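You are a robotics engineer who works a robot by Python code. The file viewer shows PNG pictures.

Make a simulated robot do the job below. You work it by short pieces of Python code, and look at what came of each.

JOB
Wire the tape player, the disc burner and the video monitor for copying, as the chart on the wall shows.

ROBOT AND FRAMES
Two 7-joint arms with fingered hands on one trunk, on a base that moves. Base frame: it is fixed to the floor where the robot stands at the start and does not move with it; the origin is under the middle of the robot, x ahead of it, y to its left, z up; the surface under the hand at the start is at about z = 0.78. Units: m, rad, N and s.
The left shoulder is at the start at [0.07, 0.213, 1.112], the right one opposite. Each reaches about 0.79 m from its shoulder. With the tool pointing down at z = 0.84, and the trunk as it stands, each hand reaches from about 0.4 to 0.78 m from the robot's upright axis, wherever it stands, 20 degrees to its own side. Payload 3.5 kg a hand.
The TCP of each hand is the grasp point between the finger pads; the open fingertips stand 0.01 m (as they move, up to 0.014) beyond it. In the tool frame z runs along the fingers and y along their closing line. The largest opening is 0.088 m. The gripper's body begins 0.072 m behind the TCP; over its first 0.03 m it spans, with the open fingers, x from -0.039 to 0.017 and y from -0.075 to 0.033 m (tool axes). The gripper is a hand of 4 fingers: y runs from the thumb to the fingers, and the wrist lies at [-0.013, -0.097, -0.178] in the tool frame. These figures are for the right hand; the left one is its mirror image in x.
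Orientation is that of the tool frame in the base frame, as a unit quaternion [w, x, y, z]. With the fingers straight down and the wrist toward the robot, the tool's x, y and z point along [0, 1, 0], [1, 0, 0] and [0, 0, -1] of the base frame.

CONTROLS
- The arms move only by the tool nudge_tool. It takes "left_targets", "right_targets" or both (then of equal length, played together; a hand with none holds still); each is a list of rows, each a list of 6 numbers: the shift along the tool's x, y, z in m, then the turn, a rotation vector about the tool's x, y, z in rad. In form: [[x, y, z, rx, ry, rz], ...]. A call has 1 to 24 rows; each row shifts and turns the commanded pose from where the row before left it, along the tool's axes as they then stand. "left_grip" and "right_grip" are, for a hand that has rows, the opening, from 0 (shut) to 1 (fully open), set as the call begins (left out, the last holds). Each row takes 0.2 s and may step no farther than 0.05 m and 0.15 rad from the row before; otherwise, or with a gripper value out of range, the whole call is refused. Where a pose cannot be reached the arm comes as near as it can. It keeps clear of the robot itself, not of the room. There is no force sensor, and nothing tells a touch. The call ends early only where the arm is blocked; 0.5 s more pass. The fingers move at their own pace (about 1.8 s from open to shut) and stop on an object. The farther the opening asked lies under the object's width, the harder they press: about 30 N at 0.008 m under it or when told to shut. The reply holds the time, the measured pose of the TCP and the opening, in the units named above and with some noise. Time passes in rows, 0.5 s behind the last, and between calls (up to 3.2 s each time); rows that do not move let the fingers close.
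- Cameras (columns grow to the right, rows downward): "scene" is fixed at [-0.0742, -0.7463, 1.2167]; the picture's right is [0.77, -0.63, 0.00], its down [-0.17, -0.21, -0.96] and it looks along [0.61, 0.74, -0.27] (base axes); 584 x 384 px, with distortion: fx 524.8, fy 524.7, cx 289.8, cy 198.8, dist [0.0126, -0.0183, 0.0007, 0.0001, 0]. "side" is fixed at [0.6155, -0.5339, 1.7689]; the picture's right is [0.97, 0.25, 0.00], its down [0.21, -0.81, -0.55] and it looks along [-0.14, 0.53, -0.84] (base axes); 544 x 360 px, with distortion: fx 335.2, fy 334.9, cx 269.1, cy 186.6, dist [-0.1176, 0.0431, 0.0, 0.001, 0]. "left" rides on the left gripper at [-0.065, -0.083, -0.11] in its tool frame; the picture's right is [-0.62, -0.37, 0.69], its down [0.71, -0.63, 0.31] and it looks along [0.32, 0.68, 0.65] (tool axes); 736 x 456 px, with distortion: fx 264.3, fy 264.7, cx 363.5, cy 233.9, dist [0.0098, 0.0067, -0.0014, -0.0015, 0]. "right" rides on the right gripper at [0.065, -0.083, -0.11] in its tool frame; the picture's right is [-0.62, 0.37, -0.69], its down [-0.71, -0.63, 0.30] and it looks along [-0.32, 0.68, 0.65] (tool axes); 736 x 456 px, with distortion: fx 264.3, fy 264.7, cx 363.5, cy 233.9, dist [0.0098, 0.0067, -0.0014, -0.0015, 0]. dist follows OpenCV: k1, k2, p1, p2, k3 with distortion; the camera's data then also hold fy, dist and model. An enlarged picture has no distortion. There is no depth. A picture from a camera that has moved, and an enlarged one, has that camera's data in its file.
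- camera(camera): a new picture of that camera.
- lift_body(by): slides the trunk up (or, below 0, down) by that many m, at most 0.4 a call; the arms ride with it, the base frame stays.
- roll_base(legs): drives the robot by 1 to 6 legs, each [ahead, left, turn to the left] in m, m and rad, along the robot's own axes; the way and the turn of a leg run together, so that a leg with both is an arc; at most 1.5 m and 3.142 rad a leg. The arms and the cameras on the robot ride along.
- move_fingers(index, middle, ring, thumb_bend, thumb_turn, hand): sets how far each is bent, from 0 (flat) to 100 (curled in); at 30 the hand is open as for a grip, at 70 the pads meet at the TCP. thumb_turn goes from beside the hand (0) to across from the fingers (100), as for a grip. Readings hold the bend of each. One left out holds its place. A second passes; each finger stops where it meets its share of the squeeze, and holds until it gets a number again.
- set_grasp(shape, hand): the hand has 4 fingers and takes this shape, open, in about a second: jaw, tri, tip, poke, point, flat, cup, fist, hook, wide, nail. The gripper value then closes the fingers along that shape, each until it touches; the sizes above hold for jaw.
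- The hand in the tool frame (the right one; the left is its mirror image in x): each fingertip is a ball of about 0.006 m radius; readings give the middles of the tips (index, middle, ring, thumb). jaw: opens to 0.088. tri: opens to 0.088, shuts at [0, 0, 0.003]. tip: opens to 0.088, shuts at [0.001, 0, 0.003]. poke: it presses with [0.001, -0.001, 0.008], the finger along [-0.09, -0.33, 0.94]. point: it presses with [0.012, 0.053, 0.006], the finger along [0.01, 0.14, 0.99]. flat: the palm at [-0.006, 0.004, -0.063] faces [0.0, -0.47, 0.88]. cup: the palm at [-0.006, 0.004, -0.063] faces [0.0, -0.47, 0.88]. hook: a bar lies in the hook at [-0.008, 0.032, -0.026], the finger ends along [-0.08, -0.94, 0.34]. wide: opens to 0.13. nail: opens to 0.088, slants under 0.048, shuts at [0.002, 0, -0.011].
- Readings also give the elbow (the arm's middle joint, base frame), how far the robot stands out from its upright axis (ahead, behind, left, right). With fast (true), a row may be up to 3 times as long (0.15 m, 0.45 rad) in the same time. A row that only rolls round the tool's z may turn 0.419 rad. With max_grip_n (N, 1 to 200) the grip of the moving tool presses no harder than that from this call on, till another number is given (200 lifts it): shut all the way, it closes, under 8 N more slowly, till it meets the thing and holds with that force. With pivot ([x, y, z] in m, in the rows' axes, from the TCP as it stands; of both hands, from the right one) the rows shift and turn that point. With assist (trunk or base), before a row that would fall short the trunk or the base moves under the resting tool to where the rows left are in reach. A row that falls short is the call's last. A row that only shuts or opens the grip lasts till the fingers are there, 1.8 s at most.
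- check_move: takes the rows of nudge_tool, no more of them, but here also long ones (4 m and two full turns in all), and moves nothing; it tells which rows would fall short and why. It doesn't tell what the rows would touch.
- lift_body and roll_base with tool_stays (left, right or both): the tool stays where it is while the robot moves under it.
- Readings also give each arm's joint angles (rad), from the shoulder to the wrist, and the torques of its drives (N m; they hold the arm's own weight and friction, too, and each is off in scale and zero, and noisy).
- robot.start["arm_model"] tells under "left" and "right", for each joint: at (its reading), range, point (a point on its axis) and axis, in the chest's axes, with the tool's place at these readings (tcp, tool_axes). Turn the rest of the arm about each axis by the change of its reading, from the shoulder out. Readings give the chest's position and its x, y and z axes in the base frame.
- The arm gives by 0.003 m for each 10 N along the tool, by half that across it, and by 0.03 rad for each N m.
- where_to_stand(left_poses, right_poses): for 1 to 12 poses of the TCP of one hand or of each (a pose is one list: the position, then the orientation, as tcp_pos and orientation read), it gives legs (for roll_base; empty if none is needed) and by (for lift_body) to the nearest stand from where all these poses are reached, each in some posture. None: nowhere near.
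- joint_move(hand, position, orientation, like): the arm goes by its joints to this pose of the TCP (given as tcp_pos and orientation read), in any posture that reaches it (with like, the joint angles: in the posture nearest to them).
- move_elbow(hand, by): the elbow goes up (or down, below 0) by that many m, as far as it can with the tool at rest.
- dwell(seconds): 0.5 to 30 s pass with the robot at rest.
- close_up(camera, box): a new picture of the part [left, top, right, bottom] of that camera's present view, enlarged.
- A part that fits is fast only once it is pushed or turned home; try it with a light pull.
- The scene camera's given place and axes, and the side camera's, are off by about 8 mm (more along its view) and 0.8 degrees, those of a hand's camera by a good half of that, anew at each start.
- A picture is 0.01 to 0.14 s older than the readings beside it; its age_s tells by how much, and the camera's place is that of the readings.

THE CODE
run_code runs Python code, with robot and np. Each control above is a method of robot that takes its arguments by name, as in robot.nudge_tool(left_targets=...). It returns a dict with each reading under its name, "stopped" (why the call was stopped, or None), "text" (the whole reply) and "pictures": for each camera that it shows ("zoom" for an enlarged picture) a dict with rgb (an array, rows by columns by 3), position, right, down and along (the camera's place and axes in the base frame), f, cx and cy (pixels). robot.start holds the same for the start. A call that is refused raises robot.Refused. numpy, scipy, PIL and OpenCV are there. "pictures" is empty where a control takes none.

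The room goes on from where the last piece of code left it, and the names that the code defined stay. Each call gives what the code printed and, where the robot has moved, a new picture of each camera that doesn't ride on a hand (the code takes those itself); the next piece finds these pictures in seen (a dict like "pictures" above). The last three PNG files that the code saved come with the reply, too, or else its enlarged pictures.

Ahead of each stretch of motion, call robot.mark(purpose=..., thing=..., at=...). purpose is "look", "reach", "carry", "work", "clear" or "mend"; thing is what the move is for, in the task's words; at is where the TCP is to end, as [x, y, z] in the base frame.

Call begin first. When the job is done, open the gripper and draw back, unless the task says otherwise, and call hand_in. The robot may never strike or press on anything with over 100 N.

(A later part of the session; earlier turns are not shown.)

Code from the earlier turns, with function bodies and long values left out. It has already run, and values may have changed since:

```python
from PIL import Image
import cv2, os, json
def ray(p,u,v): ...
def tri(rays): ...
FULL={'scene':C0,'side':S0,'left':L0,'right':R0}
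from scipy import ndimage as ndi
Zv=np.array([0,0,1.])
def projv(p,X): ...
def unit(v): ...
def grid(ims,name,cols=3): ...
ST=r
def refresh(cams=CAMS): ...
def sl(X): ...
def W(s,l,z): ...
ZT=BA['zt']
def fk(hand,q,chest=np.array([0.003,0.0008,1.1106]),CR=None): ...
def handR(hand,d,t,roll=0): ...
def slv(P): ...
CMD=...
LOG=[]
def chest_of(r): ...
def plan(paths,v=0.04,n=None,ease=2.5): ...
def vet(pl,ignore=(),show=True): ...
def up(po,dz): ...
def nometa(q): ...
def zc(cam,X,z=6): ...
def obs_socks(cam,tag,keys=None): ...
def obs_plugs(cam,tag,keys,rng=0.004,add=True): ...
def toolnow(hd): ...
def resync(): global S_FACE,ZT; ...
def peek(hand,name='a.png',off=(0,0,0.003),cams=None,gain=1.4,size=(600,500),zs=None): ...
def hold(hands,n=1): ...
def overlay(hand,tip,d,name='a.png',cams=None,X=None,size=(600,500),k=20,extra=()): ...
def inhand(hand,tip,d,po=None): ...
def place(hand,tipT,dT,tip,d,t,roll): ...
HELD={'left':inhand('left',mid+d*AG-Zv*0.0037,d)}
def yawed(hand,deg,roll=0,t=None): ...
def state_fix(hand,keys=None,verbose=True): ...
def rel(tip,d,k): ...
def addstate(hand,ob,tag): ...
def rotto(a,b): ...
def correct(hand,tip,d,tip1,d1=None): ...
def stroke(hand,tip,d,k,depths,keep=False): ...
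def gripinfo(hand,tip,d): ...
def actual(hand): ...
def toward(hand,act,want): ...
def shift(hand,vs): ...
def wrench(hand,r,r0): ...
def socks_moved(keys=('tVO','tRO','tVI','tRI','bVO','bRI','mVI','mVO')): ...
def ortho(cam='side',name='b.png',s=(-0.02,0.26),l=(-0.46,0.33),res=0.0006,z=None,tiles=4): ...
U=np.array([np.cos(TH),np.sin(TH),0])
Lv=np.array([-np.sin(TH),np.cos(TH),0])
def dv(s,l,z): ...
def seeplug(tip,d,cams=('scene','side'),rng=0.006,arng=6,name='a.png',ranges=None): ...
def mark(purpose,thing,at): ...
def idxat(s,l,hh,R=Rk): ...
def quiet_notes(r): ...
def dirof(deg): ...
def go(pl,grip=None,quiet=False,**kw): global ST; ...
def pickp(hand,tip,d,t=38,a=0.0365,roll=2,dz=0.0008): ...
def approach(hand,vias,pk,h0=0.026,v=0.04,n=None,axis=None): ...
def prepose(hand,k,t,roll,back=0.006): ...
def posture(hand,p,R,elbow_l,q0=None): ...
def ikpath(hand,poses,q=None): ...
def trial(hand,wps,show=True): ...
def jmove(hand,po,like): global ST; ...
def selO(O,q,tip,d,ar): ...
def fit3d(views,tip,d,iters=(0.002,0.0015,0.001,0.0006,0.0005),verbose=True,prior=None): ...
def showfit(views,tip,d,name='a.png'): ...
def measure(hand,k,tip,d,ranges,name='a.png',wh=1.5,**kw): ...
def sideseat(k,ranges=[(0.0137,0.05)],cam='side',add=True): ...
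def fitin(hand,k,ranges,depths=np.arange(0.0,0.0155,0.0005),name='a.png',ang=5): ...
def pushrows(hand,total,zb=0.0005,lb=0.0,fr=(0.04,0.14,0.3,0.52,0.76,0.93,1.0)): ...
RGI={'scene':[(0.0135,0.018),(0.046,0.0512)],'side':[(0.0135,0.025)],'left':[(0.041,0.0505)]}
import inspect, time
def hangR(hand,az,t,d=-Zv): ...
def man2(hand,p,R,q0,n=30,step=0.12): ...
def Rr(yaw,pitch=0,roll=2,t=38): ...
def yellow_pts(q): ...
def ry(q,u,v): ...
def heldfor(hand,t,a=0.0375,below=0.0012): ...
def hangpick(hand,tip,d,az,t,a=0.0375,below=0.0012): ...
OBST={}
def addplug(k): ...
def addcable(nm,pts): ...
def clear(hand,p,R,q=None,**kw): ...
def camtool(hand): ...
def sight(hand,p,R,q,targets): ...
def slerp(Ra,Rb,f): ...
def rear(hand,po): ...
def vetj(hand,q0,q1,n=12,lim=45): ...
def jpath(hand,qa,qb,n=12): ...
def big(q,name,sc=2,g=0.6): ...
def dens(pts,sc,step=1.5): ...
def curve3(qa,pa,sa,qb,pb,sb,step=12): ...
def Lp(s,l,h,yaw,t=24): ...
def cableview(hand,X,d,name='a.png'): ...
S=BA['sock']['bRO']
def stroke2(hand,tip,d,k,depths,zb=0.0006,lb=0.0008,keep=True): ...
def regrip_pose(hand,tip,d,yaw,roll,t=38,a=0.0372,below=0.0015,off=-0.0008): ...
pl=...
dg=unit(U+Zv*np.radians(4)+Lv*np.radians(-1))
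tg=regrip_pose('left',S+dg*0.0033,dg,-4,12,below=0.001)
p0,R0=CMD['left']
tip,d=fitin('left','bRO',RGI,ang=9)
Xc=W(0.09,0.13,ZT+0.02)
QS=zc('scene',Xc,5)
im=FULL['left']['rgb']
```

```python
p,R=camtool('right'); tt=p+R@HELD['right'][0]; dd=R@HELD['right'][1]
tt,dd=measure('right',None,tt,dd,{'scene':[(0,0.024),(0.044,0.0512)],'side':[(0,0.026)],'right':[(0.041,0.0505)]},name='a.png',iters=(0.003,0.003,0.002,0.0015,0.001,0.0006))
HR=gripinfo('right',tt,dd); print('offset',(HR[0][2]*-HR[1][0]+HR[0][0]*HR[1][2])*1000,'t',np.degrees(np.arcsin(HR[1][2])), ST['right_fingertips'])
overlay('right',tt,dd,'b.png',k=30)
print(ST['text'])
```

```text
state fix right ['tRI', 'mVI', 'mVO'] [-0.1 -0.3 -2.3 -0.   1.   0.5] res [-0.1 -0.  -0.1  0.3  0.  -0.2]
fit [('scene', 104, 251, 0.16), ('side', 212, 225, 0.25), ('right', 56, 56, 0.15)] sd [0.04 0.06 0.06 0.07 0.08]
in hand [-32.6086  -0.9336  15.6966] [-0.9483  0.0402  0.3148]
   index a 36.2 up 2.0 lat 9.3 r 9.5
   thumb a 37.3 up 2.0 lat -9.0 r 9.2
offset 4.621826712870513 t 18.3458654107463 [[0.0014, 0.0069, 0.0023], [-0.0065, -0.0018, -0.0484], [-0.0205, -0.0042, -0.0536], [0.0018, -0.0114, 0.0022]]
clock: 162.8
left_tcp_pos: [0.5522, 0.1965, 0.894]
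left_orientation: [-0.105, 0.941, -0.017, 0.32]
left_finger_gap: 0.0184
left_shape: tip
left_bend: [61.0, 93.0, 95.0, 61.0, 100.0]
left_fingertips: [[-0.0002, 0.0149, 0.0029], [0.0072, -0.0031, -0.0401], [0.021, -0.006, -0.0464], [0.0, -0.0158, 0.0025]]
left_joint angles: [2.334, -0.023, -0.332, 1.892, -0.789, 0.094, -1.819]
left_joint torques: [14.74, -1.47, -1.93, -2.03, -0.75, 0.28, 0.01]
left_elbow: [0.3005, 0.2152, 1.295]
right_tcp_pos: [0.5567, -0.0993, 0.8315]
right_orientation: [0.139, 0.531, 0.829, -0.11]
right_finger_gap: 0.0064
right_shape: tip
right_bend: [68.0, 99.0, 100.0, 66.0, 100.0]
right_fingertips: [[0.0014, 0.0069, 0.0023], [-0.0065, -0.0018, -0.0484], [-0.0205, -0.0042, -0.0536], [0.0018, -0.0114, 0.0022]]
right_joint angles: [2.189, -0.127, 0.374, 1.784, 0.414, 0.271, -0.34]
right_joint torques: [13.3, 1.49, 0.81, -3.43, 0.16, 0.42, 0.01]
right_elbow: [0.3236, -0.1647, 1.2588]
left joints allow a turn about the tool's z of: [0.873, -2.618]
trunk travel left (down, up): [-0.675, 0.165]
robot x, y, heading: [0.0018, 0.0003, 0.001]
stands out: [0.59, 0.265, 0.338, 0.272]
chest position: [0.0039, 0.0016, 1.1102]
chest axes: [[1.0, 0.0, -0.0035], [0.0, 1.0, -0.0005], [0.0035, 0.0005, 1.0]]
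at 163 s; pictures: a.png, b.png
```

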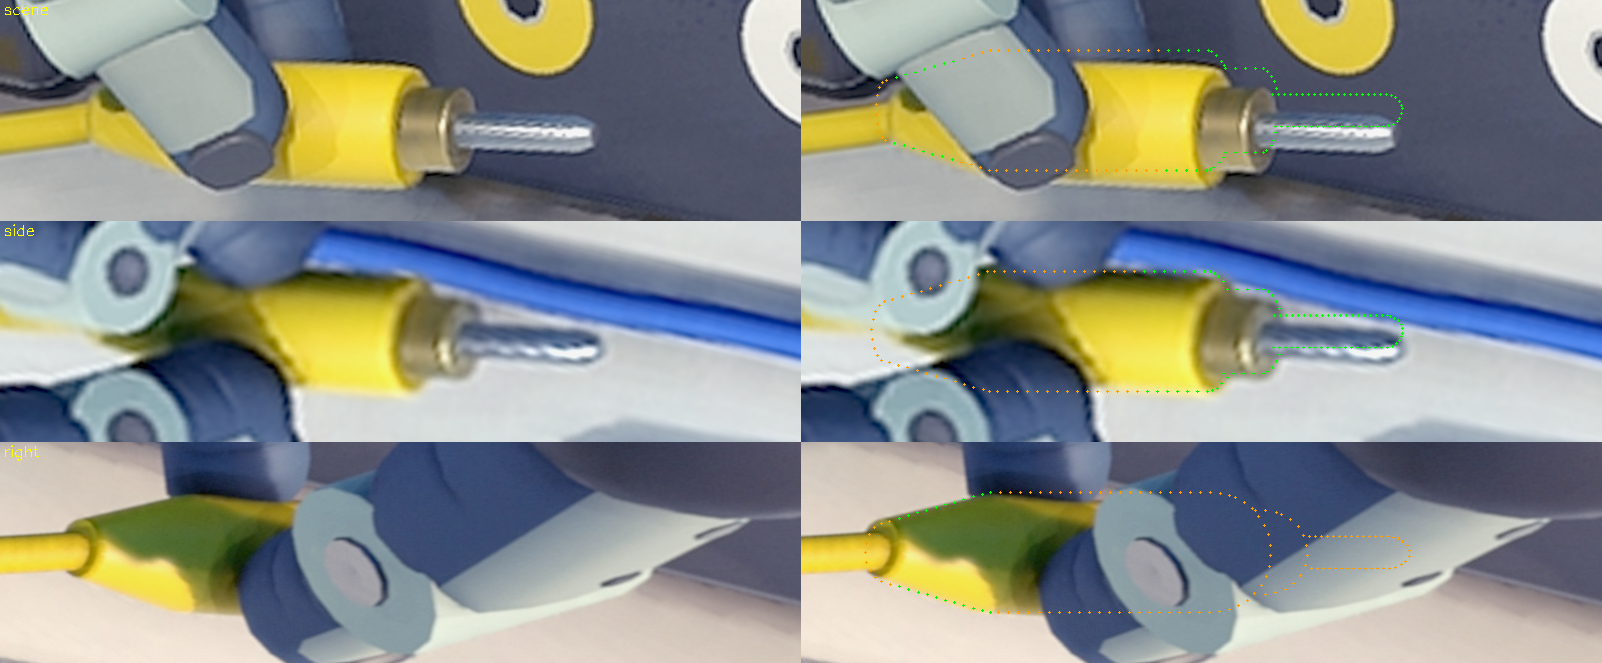

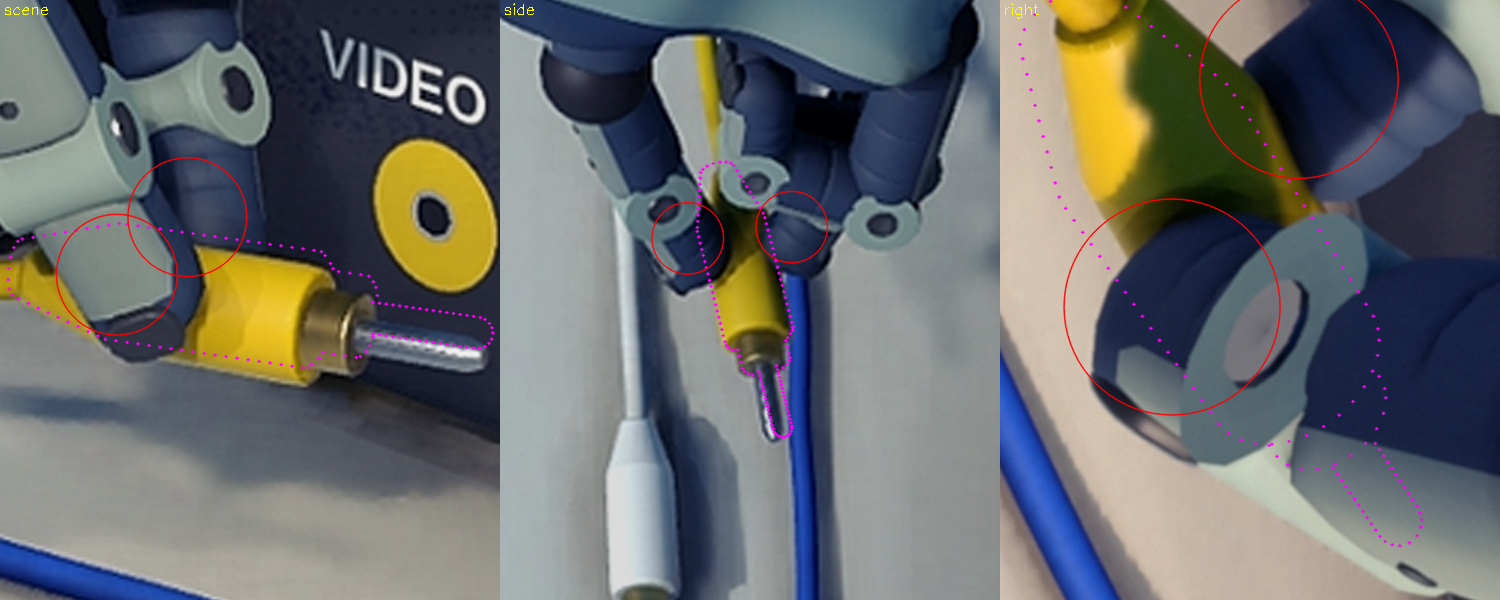

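```python
t0=W(0.001,0.177,ZT+0.046); d0=unit(t0-W(0.04,0.142,ZT+0.045))
tK,dK=measure('left',None,t0,d0,{'scene':[(0.0185,0.0512)],'side':[(0,0.0512)],'left':[(0,0.0505)]},name='a.png',iters=(0.004,0.003,0.003,0.002,0.002,0.0015,0.001,0.0006,0.0005))
print(sl(tK)-[0,0,ZT],sl(tK-dK*0.0515)-[0,0,ZT],'yaw',np.degrees(np.arctan2(dK@Lv,dK@U)),'pitch',np.degrees(np.arcsin(dK[2])))
```

```text
state fix left ['bVO', 'bLO', 'tVI', 'tLI', 'tRI', 'mVI', 'mLI'] [-0.4 -0.1  0.4 -0.5 -0.  -0.7] res [ 0.1  0.1 -0.1 -0.   0.  -0.1 -0.1 -0.  -0.   0.1 -0.1 -0.2  0.   0. ]
fit [('scene', 215, 227, 0.15), ('side', 370, 375, 0.18), ('left', 367, 375, 0.12)] sd [0.02 0.02 0.03 0.02 0.03]
[0.0022 0.1785 0.0465] [0.0416 0.1456 0.0425] yaw 39.89130163182037 pitch 4.472166839553451
at 163 s; pictures: a.png
```

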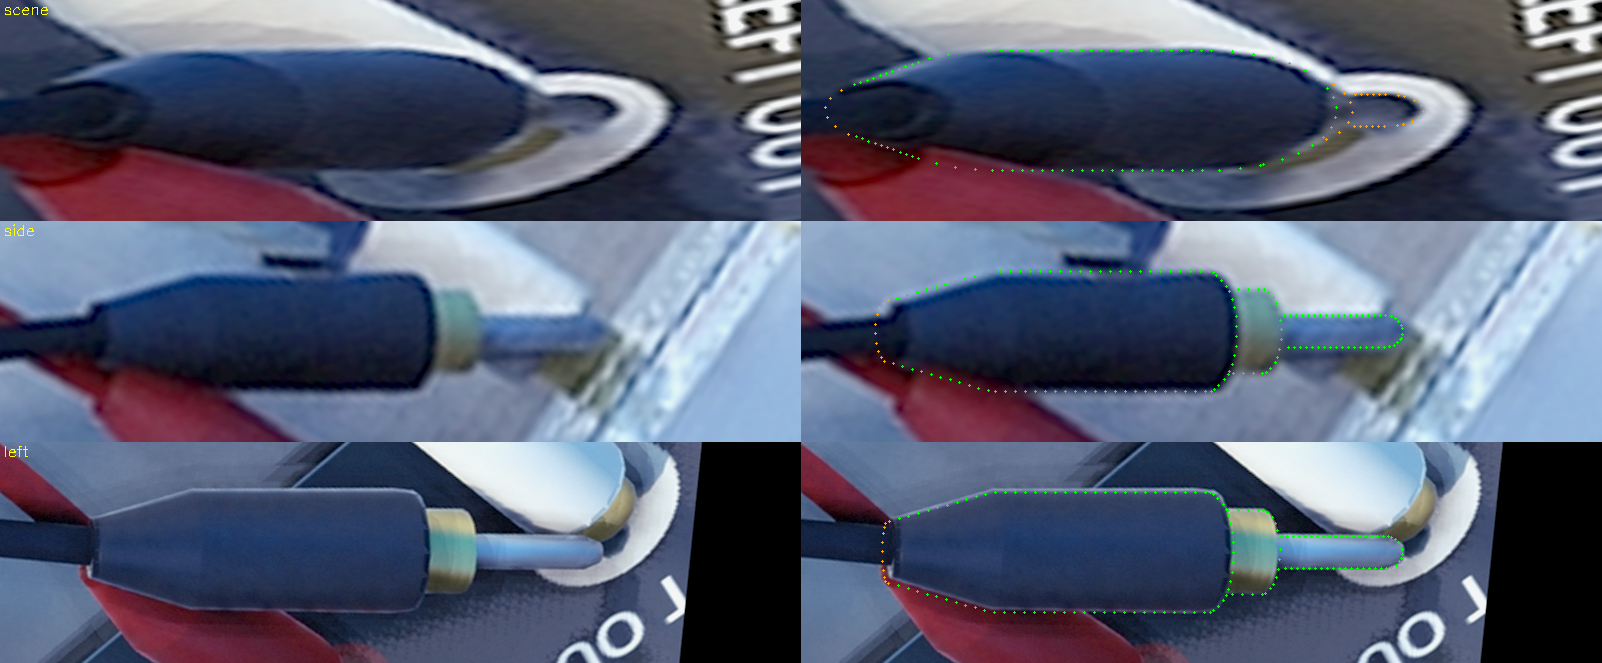

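```python
def tipclear(P,keys=('tRO','tLO','red','white')):
    return min((np.linalg.norm(OBST[k][0]-P,axis=1)-OBST[k][1]).min() for k in keys)-0.006
def plugpick(hand,tip,d,t,roll,a,below):
    R=handR(hand,d,t,roll); upv=unit(np.cross(R[:,1],d)); upv*=np.sign(upv[2])
    return (tip-d*a-upv*below-R@np.array([0,-0.0008,0.0028]),R)
q0=np.array(ST['left_joint angles']); ch=chest_of(ST)
for a in (0.028,0.031,0.034):
  for roll in (-20,-30,-40):
    po=plugpick('left',tK,dK,34,roll,a,0.0005); p,R=po
    cl=[round(tipclear(p+R@np.array([0,y-0.0008,0.003]))*1000,1) for y in (0.0095,0.014,-0.0095,-0.014)]
    q=posture('left',p,R,0.16); c=clear('left',p,R,q,chest=ch)
    print(a,roll,cl,q.round(2),{k:v for k,v in c.items() if v[0]<25 and k not in('tRO','tLO')})
```

```text
0.028 -20 [np.float64(-0.0), np.float64(-1.3), np.float64(0.7), np.float64(-1.9)] [ 1.95 -0.08 -0.41  1.95 -0.99  1.07 -1.33] {'tape': (6, 0), 'burner': (10, 9), 'red': (18, 2), 'white': (1, 6)}
0.028 -30 [np.float64(1.2), np.float64(0.9), np.float64(1.2), np.float64(-1.1)] [ 1.79  0.16 -0.31  1.86 -1.46  1.04 -1.87] {'tape': (7, 0), 'burner': (15, 9), 'wallL': (-14, 22), 'red': (19, 2), 'white': (-3, 6)}
0.028 -40 [np.float64(2.7), np.float64(3.2), np.float64(2.0), np.float64(0.4)] [ 1.62  0.58  0.13  1.79 -1.46  0.74 -2.25] {'tape': (8, 0), 'burner': (20, 9), 'wallL': (-74, 23), 'table': (7, 20), 'red': (19, 2), 'white': (-4, 6), 'yellow': (21, 7)}
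0.031 -20 [np.float64(-1.7), np.float64(-2.5), np.float64(3.0), np.float64(0.5)] [ 1.95 -0.09 -0.4   1.96 -0.99  1.07 -1.33] {'tape': (9, 0), 'burner': (12, 9), 'red': (17, 2), 'white': (2, 6)}
0.031 -30 [np.float64(-0.3), np.float64(-0.2), np.float64(3.4), np.float64(1.4)] [ 1.79  0.18 -0.28  1.87 -1.46  1.03 -1.9 ] {'tape': (9, 0), 'burner': (18, 9), 'wallL': (-13, 22), 'red': (17, 0), 'white': (-1, 6)}
0.031 -40 [np.float64(1.1), np.float64(2.0), np.float64(4.2), np.float64(2.7)] [ 1.61  0.59  0.16  1.8  -1.45  0.73 -2.27] {'tape': (10, 0), 'burner': (23, 9), 'wallL': (-79, 23), 'table': (7, 20), 'red': (18, 0), 'white': (-2, 6), 'yellow': (21, 7)}
0.034 -20 [np.float64(-3.2), np.float64(-3.5), np.float64(5.4), np.float64(3.0)] [ 1.95 -0.09 -0.4   1.97 -1.    1.08 -1.34] {'tape': (11, 0), 'burner': (15, 9), 'red': (14, 0), 'white': (3, 6)}
0.034 -30 [np.float64(-1.7), np.float64(-1.1), np.float64(5.8), np.float64(3.9)] [ 1.79  0.2  -0.26  1.88 -1.46  1.02 -1.93] {'tape': (12, 0), 'burner': (20, 9), 'wallL': (-11, 22), 'red': (15, 0), 'white': (0, 6)}
0.034 -40 [np.float64(-0.2), np.float64(1.1), np.float64(6.5), np.float64(5.1)] [ 1.6   0.59  0.16  1.81 -1.46  0.73 -2.29] {'tape': (13, 0), 'wallL': (-78, 23), 'table': (6, 20), 'red': (15, 0), 'white': (-1, 6), 'yellow': (21, 7)}
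at 163 s; pictures: none, as the robot has not moved
```

```python
def dark_center(q,P0,P1,n=9,w=0.005):
    """centre of a dark lead near the segment, as picture points"""
    g=q['rgb'].astype(np.float32); g=g[...,0]*0.7+g[...,1]*0.3; out=[]
    for f in np.linspace(0,1,n):
        P=P0+(P1-P0)*f; s_=unit(np.cross(P1-P0,q['position']-P)); o=np.linspace(-w,w,101); uv=projv(q,P+o[:,None]*s_)
        v=ndi.map_coordinates(g,[uv[:,1]-0.5,uv[:,0]-0.5],order=1); k=int(round(0.0035/(o[1]-o[0]))); vs=np.convolve(v,np.ones(k)/k,'same'); i=k+vs[k:-k].argmin(); out.append(uv[i])
    return np.array(out)
P0=tK-dK*0.062; P1=W(0.092,0.083,ZT+0.026)
QS=zc('scene',(P0+P1)/2,6); QD=zc('side',(P0+P1)/2,6); QL=state_fix('left',verbose=False)[0](zc('left',(P0+P1)/2,3))
a_=dark_center(QL,P0,P1); b_=dark_center(QD,P0-(P1-P0)*0.1,P1+(P1-P0)*0.1); c_=dark_center(QS,P0,P1)
K3=curve3(QL,a_,1,QD,b_,1,step=25); print(K3.round(4)); K3s=curve3(QS,c_,1,QD,b_,1,step=12); print(K3s.round(4))
ims=[]
for q,pp in((QL,a_),(QD,b_),(QS,c_)):
    im=(np.clip(q['rgb']/255*1.2,0,1)**0.6*255).astype(np.uint8).copy()
    for u in pp: cv2.circle(im,(int(u[0]),int(u[1])),2,(0,255,0),-1)
    ims.append((im[:360,:540],''))
grid(ims,'a.png',3)
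```

```text
[[0.0494 0.139  0.0394 0.0001]
 [0.053  0.1351 0.0387 0.0001]
 [0.0566 0.1314 0.0383 0.0001]
 [0.0603 0.1274 0.0375 0.0001]
 [0.0631 0.1231 0.0378 0.0001]
 [0.0657 0.1184 0.0387 0.0001]
 [0.0692 0.1141 0.0377 0.    ]
 [0.0724 0.1093 0.036  0.    ]
 [0.075  0.1033 0.0328 0.0001]
 [0.0782 0.098  0.0307 0.0001]
 [0.082  0.0932 0.0296 0.    ]
 [0.0857 0.0882 0.0279 0.    ]
 [0.0898 0.0846 0.0252 0.    ]]
[[0.0475 0.1403 0.0409 0.    ]
 [0.0515 0.1375 0.0379 0.    ]
 [0.0602 0.1272 0.038  0.    ]
 [0.0658 0.1202 0.0364 0.    ]
 [0.0722 0.1092 0.037  0.    ]
 [0.0742 0.1042 0.0348 0.0001]
 [0.076  0.1015 0.0312 0.    ]
 [0.0805 0.0956 0.0294 0.    ]
 [0.0848 0.0899 0.0275 0.0001]
 [0.092  0.0808 0.0274 0.    ]]
at 163 s; pictures: a.png
```

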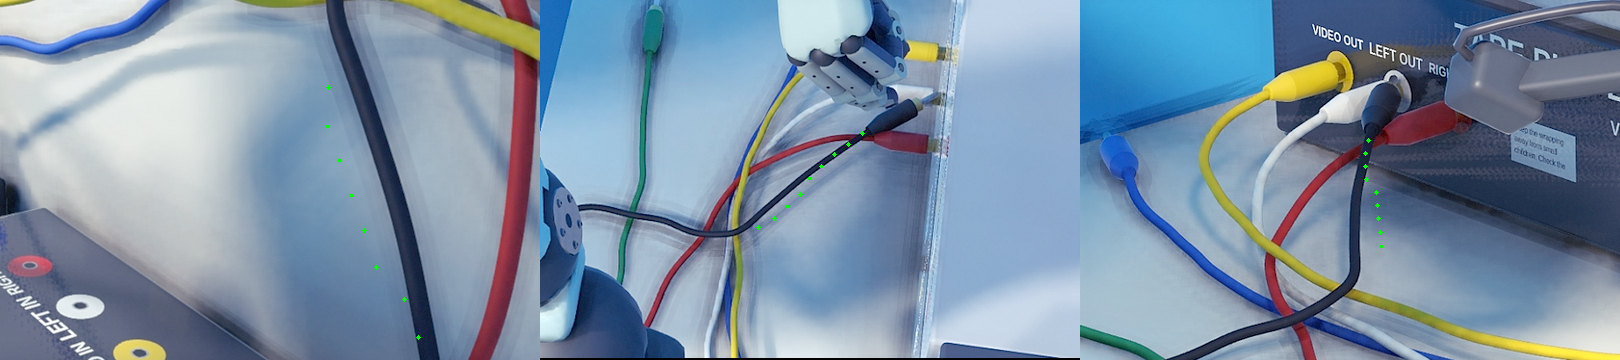

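```python
P1=W(0.094,0.089,ZT+0.022)
a_=dark_center(QL,P0,P1,w=0.007); b_=dark_center(QD,P0,P1+(P1-P0)*0.05,w=0.007); c_=dark_center(QS,P0,P1,w=0.007)
K3=curve3(QL,a_,1,QD,b_,1,step=25); print(K3.round(4)); K3s=curve3(QS,c_,1,QD,b_,1,step=12); print(K3s.round(4))
ims=[]
for q,pp in((QL,a_),(QD,b_),(QS,c_)):
    im=(np.clip(q['rgb']/255*1.2,0,1)**0.6*255).astype(np.uint8).copy()
    for u in pp: cv2.circle(im,(int(u[0]),int(u[1])),2,(0,255,0),-1)
    ims.append((im[:360,:540],''))
grid(ims,'a.png',3)
```

```text
[[0.0492 0.1391 0.039  0.    ]
 [0.0531 0.1357 0.0379 0.0001]
 [0.057  0.1322 0.0366 0.0001]
 [0.0608 0.1287 0.0354 0.0001]
 [0.0647 0.1252 0.0342 0.    ]
 [0.0686 0.1216 0.0329 0.0001]
 [0.0724 0.1178 0.0317 0.0001]
 [0.0761 0.1139 0.0305 0.0001]
 [0.0798 0.1098 0.0293 0.0001]
 [0.0835 0.1055 0.0281 0.0001]
 [0.0873 0.1012 0.027  0.0001]
 [0.091  0.0969 0.0258 0.0001]
 [0.0947 0.0924 0.0247 0.    ]]
[[0.0487 0.1384 0.0414 0.0007]
 [0.0522 0.1365 0.0382 0.    ]
 [0.0581 0.131  0.0365 0.    ]
 [0.0631 0.1268 0.0342 0.    ]
 [0.0691 0.1213 0.0326 0.    ]
 [0.0745 0.1158 0.0308 0.    ]
 [0.0796 0.1104 0.0289 0.    ]
 [0.0851 0.1038 0.0275 0.    ]
 [0.0901 0.0983 0.0257 0.    ]
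 [0.0953 0.0919 0.0243 0.    ]]
at 163 s; pictures: a.png
```

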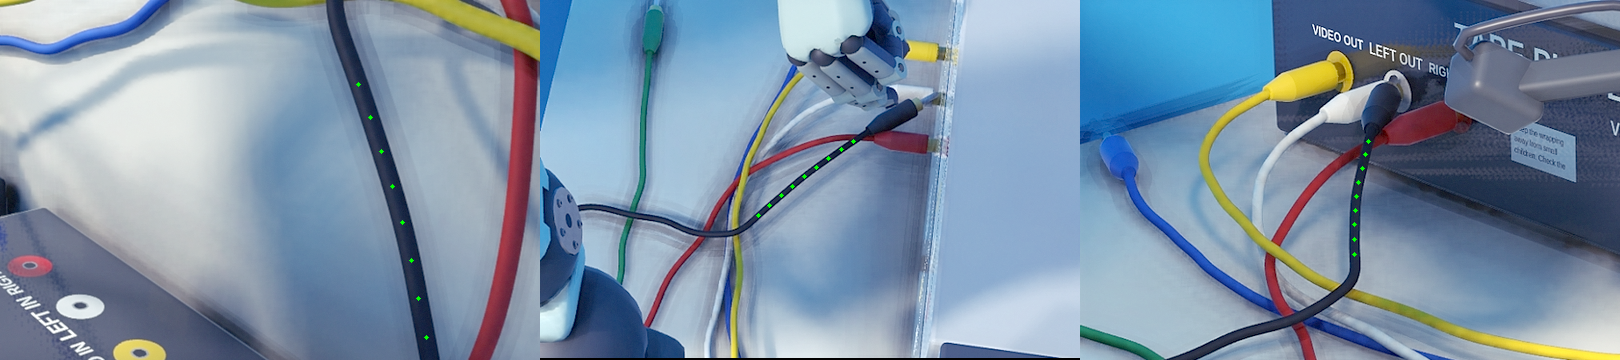

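```python
Pc=W(0.0798,0.110,ZT+0.0291); dc=unit(dirof(48)+Zv*0.22); Rc_=handR('left',dirof(50),26,0)
want=(Pc-Zv*0.002-Rc_@np.array([0,-0.0005,0.003]),Rc_); pc=(want[0]+Zv*0.0003,Rc_)
p0,R0=CMD['left']
pl={'left':approach('left',[(W(0.062,0.122,ZT+0.098),slerp(R0,Rc_,0.45))],pc,v=0.044)}; vet(pl)
qa=ikpath('left',pl['left']); el=sl(fk('left',qa,ch)[2][3])[1]; print(el)
mark('mend','black lead, to lift its dropped plug off the seated plugs',pc[0])
go(pl,grip={'left':0.13})
refresh(); cableview('left',Pc,dc)
```

```text
left 13 rows; ikerr 0.0001 q [ 2.22 -0.32 -0.03  2.07 -0.04  0.62 -0.43] {'tape': (33, 0, 0), 'burner': (27, 9, 0), 'wallL': (37, 22, 0), 'table': (23, 0, 12), 'red': (-3, 1, 12), 'white': (12, 1, 12), 'yellow': (11, 1, 12)} | ['every row is in reach']
0.08860952091046395
left slz [0.0815 0.1097 0.809 ] dev mm [ 1.2  1.1 -1.9] rot [-0.     0.001 -0.001] gap 0.0101 idx [-0.0006  0.0124  0.0036] th [-0.0001 -0.0135  0.003 ] 
   q [2.217, -0.138, 0.106, 2.077, 0.103, 0.635, -0.543] elbow [0.27  0.132 1.262] tq [13.95, 0.51, -1.13, -0.8, 0.0, 0.52, 0.06]
clock 165.8 chest [0.004, 0.0012, 1.1097] stopped None
   index along -1.0 up -3.6 left -11.8
   thumb along -1.5 up -2.6 left 14.1
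at 166 s; pictures: scene, side, a.png
```

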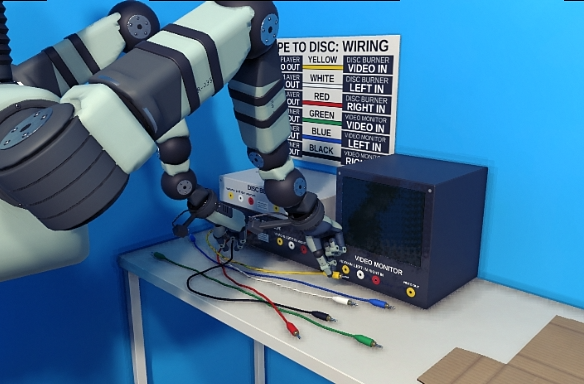

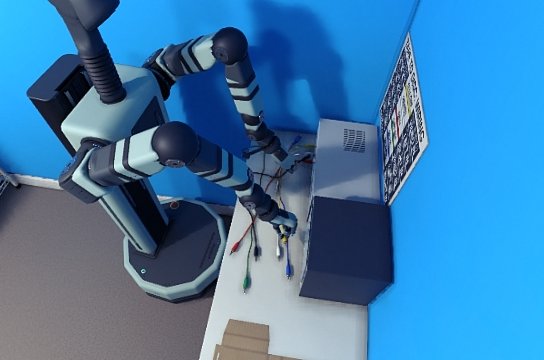

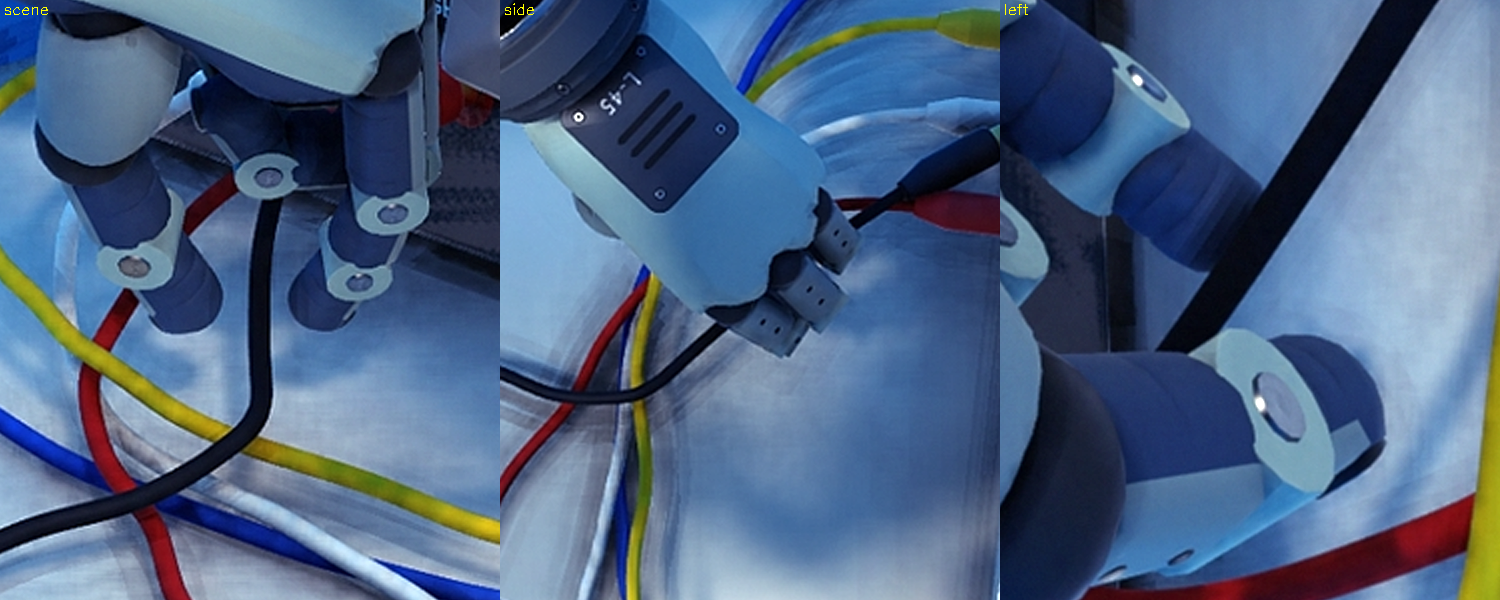

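```python
sft=Zv*0.0008-unit(np.cross(Zv,dc))*0.0011
go(shift('left',[sft]*2),grip={'left':0.0},max_grip_n=9)
wk=[Lp(.083,.112,.07,50,26),Lp(.098,.122,.128,56,25),Lp(.135,.16,.142,72,24),Lp(.149,.182,.13,84,24)]
pl=plan({'left':wk},v=0.024,ease=3); vet(pl); qa=ikpath('left',pl['left']); el=sl(fk('left',qa,ch)[2][3])[1]; print(el); assert el<0.21
mark('mend','black lead, plug lifted off and laid on the table',W(.147,.125,ZT+.02))
go(pl)
time.sleep(3.3); refresh()
QS=zc('scene',W(0.14,0.16,ZT+0.06),3.5); QD=zc('side',W(0.14,0.16,ZT+0.06),5)
big(QS,'a.png'); big(QD,'b.png')
```

```text
left slz [0.0798 0.1076 0.81  ] dev mm [ 0.4 -0.3 -1.7] rot [-0.     0.001 -0.001] gap 0.0 idx [-0.0006  0.0062  0.0034] th [-0.001  -0.0063  0.0045] 
   q [2.22, -0.14, 0.11, 2.075, 0.105, 0.628, -0.539] elbow [0.269 0.132 1.264] tq [14.17, 0.98, -1.23, -0.82, -0.03, 0.47, 0.03]
clock 166.7 chest [0.0039, 0.0012, 1.1097] stopped None
left 14 rows; ikerr 0.0001 q [ 2.65 -0.27  0.18  2.38  0.39  0.3   0.21] {'table': (28, 0, 0), 'red': (0, 1, 0), 'white': (17, 1, 0), 'yellow': (14, 1, 0)} | ['every row is in reach']
0.10332208776311583
left slz [0.1477 0.1806 0.9113] dev mm [-1.3 -1.4  0.5] rot [ 0.001 -0.002 -0.001] gap 0.0 idx [-0.0019  0.0041  0.0044] th [-0.0017 -0.0022  0.0032] 
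   q [2.628, -0.183, 0.244, 2.388, 0.513, 0.316, 0.202] elbow [0.355 0.126 1.349] tq [10.57, 1.33, -1.35, -1.19, 0.7, 0.42, 0.06]
clock 170.5 chest [0.0036, 0.0011, 1.1103] stopped None
at 171 s; pictures: scene, side, a.png, b.png
```

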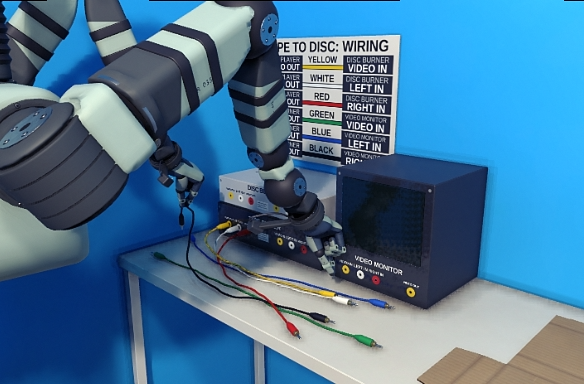

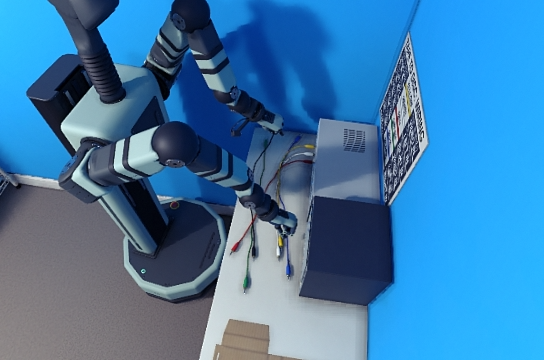

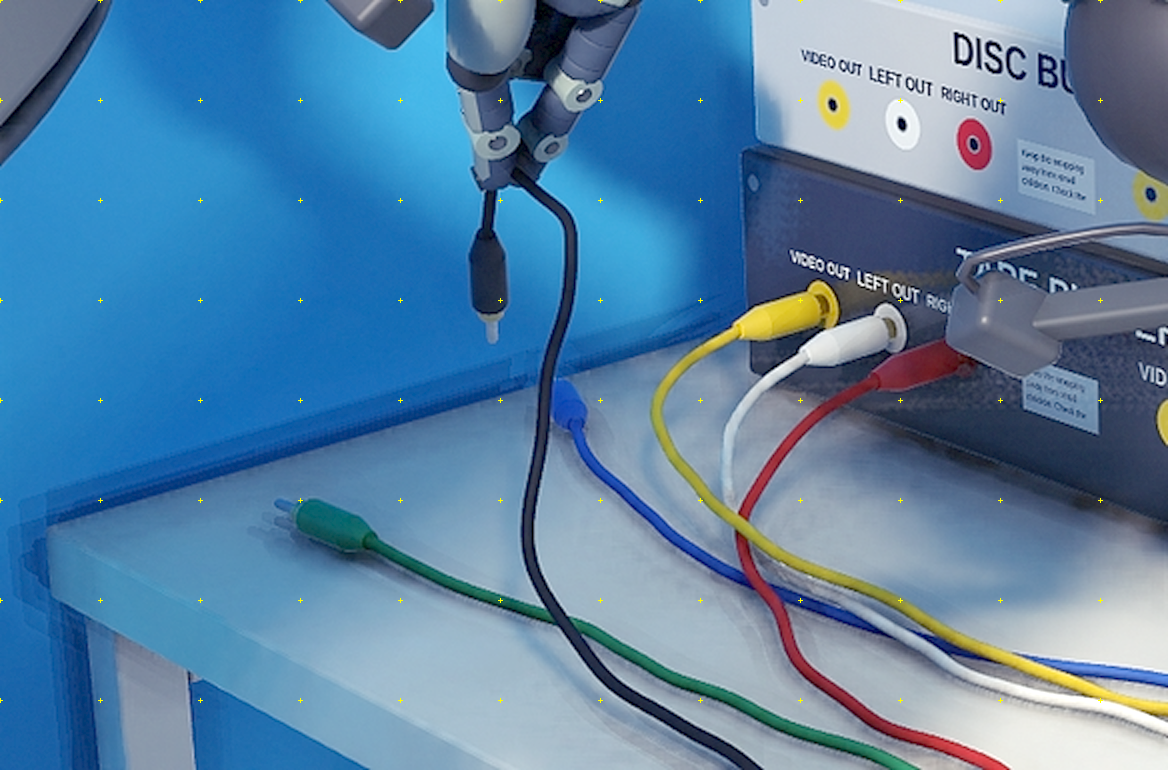

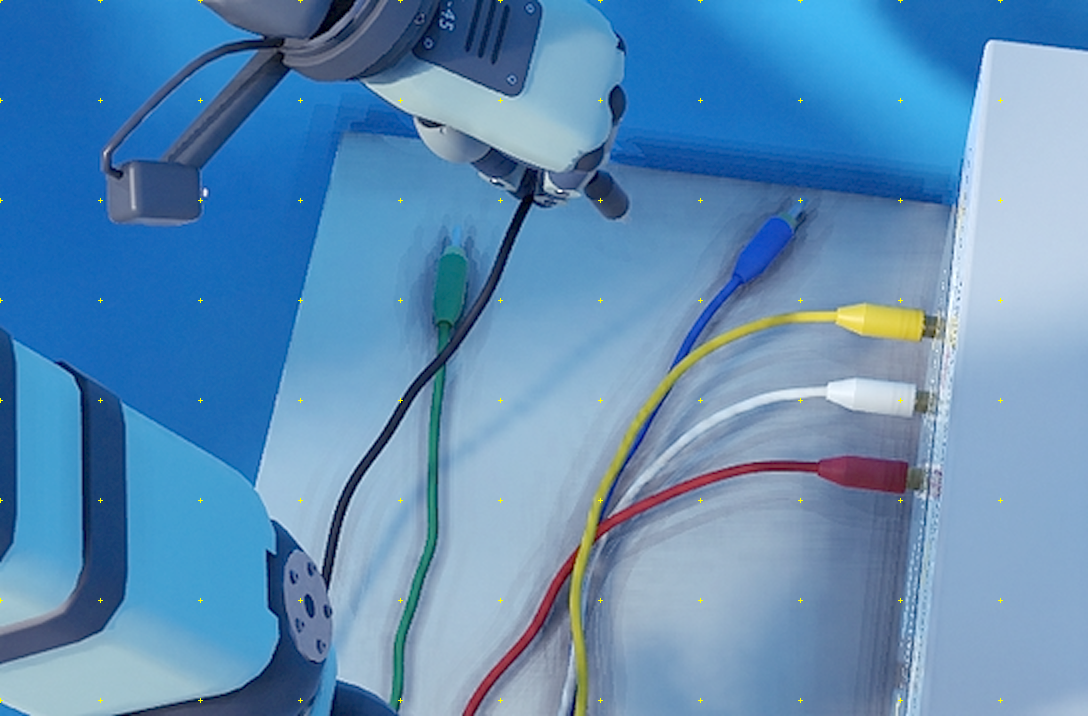

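```python
A_,e=tri([ray(QS,246,171),ray(QD,313.5,111.5)]); B_,e2=tri([ray(QS,244,119),ray(QD,298,88)])
print(sl(A_)-[0,0,ZT],e,sl(B_)-[0,0,ZT],e2)
print(sl(toolnow('left')[0])-[0,0,ZT]); print(ST['right_fingertips'],ST['right_finger_gap'])
for cmdd,r in LOG[-22:]: print(r['clock'],r['right_fingertips'][0],r['right_fingertips'][3])
o=ortho('side','b.png'); big(zc('scene',W(0.1,-0.15,ZT+0.02),3.5),'a.png')
```

```text
[0.1194 0.2399 0.0501] [np.float64(0.0002116030408185383), np.float64(0.00021160304081879307)] [0.1303 0.2224 0.0923] [np.float64(0.00011731958706704644), np.float64(0.00011731958706697804)]
[0.1477 0.1819 0.1306]
[[0.0022, 0.0023, 0.0023], [-0.0071, -0.0022, -0.0491], [-0.0212, -0.0037, -0.0542], [-0.0012, -0.0054, 0.002]] 0.0
122.1 [0.0013, 0.0077, 0.0032] [0.0012, -0.0111, 0.0017]
122.8 [0.0013, 0.0077, 0.0032] [0.0012, -0.0111, 0.0017]
125.8 [0.0013, 0.0077, 0.0032] [-0.0001, -0.0103, 0.0024]
128.4 [0.0013, 0.0077, 0.0032] [-0.0001, -0.0103, 0.0024]
134.7 [0.0013, 0.0077, 0.0032] [0.0007, -0.0108, 0.0025]
135.6 [0.0013, 0.0077, 0.0032] [0.0007, -0.0108, 0.0025]
139.0 [0.0013, 0.0077, 0.0032] [-0.0016, -0.0098, 0.0015]
140.4 [0.0013, 0.0077, 0.0032] [0.0003, -0.0107, 0.002]
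145.5 [0.0013, 0.0077, 0.0032] [0.0011, -0.0113, 0.0016]
146.9 [0.0013, 0.0077, 0.0032] [0.0011, -0.0113, 0.0016]
148.5 [0.0013, 0.0077, 0.0032] [0.0003, -0.0114, 0.0023]
149.6 [0.0013, 0.0077, 0.0032] [0.0003, -0.0114, 0.0023]
151.3 [0.0013, 0.0077, 0.0032] [0.0003, -0.0114, 0.0023]
153.5 [0.0014, 0.0069, 0.0023] [0.0003, -0.0114, 0.0023]
156.0 [0.0014, 0.0069, 0.0023] [0.0008, -0.0114, 0.0021]
157.5 [0.0014, 0.0069, 0.0023] [0.0008, -0.0114, 0.0021]
159.1 [0.0014, 0.0069, 0.0023] [0.0002, -0.0105, 0.0019]
160.6 [0.0014, 0.0069, 0.0023] [0.0002, -0.0105, 0.0019]
162.8 [0.0014, 0.0069, 0.0023] [0.0018, -0.0114, 0.0022]
165.8 [0.0014, 0.0069, 0.0023] [0.0018, -0.0114, 0.0022]
166.7 [0.0014, 0.0069, 0.0023] [0.0018, -0.0114, 0.0022]
170.5 [0.0022, 0.0023, 0.0023] [-0.0012, -0.0054, 0.002]
at 171 s; pictures: b.png, a.png
```

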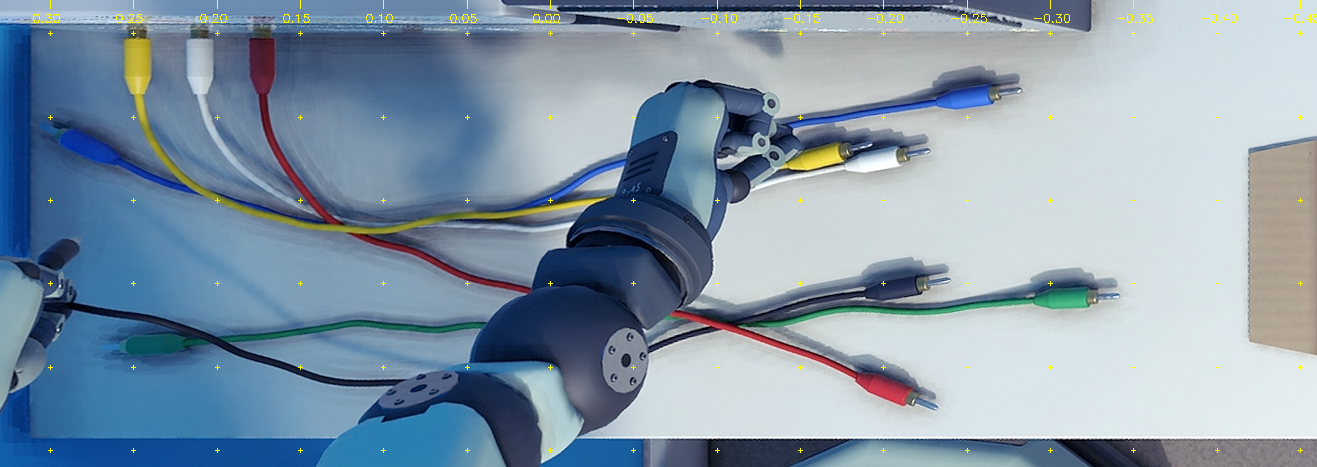

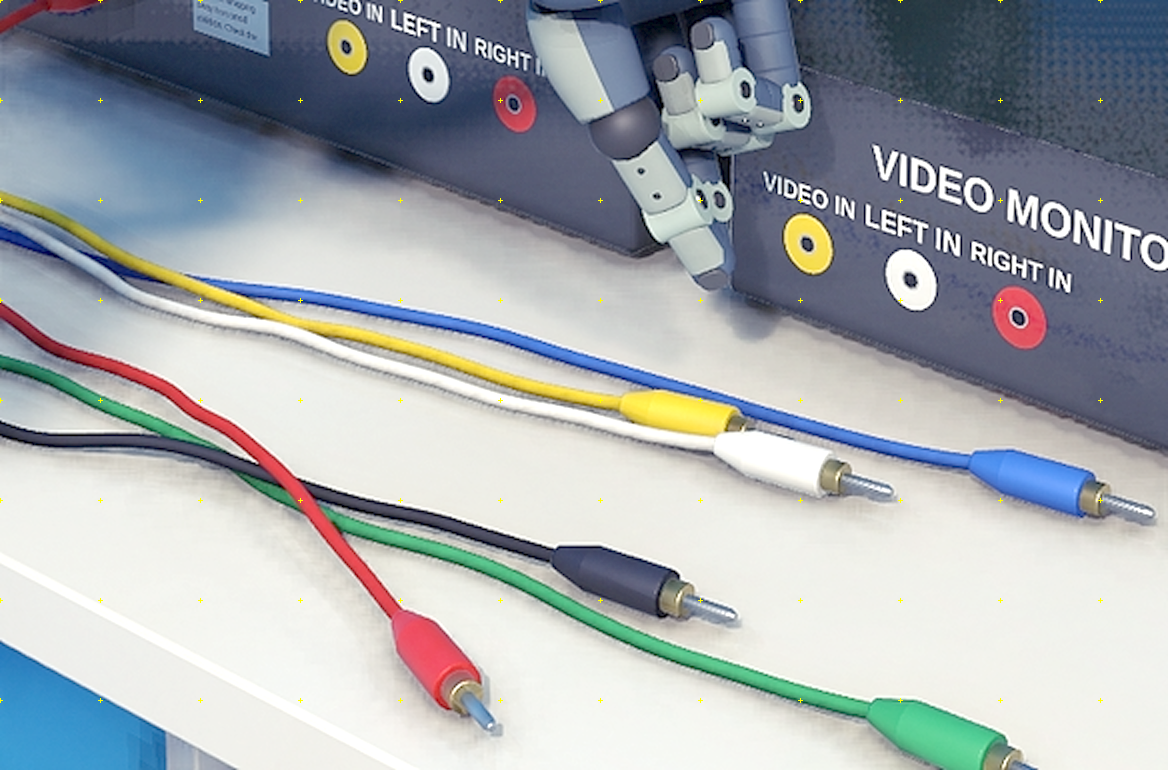

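```python
wk2=[Lp(.162,.16,.092,85),Lp(.165,.14,.056,85),Lp(.163,.116,.021,85,26)]
pl=plan({'left':wk2},v=0.02,ease=2.5); vet(pl)
go(pl)
time.sleep(3.3); refresh()
QS=zc('scene',W(0.14,0.12,ZT+0.02),3.5); big(QS,'a.png'); o=ortho('side','b.png'); Image.fromarray(FULL['left']['rgb']).resize((1104,684),Image.BICUBIC).save('c.png')
```

```text
left 9 rows; ikerr 0.0001 q [ 2.18 -0.39  0.42  2.17  0.86  0.35  0.57] {'table': (13, 0, 8), 'red': (23, 2, 8), 'white': (32, 2, 8), 'yellow': (24, 3, 8)} | ['every row is in reach']
left slz [0.1637 0.1154 0.8017] dev mm [ 0.7 -0.6 -0.1] rot [-0.006 -0.002 -0.002] gap 0.0 idx [-0.0019  0.0041  0.0044] th [-0.0017 -0.0022  0.0032] 
   q [2.086, -0.218, 0.555, 2.168, 1.082, 0.403, 0.525] elbow [0.263 0.096 1.232] tq [12.35, 1.62, -0.13, 0.44, 0.69, 0.12, 0.0]
clock 173.4 chest [0.0036, 0.0009, 1.1105] stopped None
at 173 s; pictures: scene, side, a.png, b.png, c.png
```

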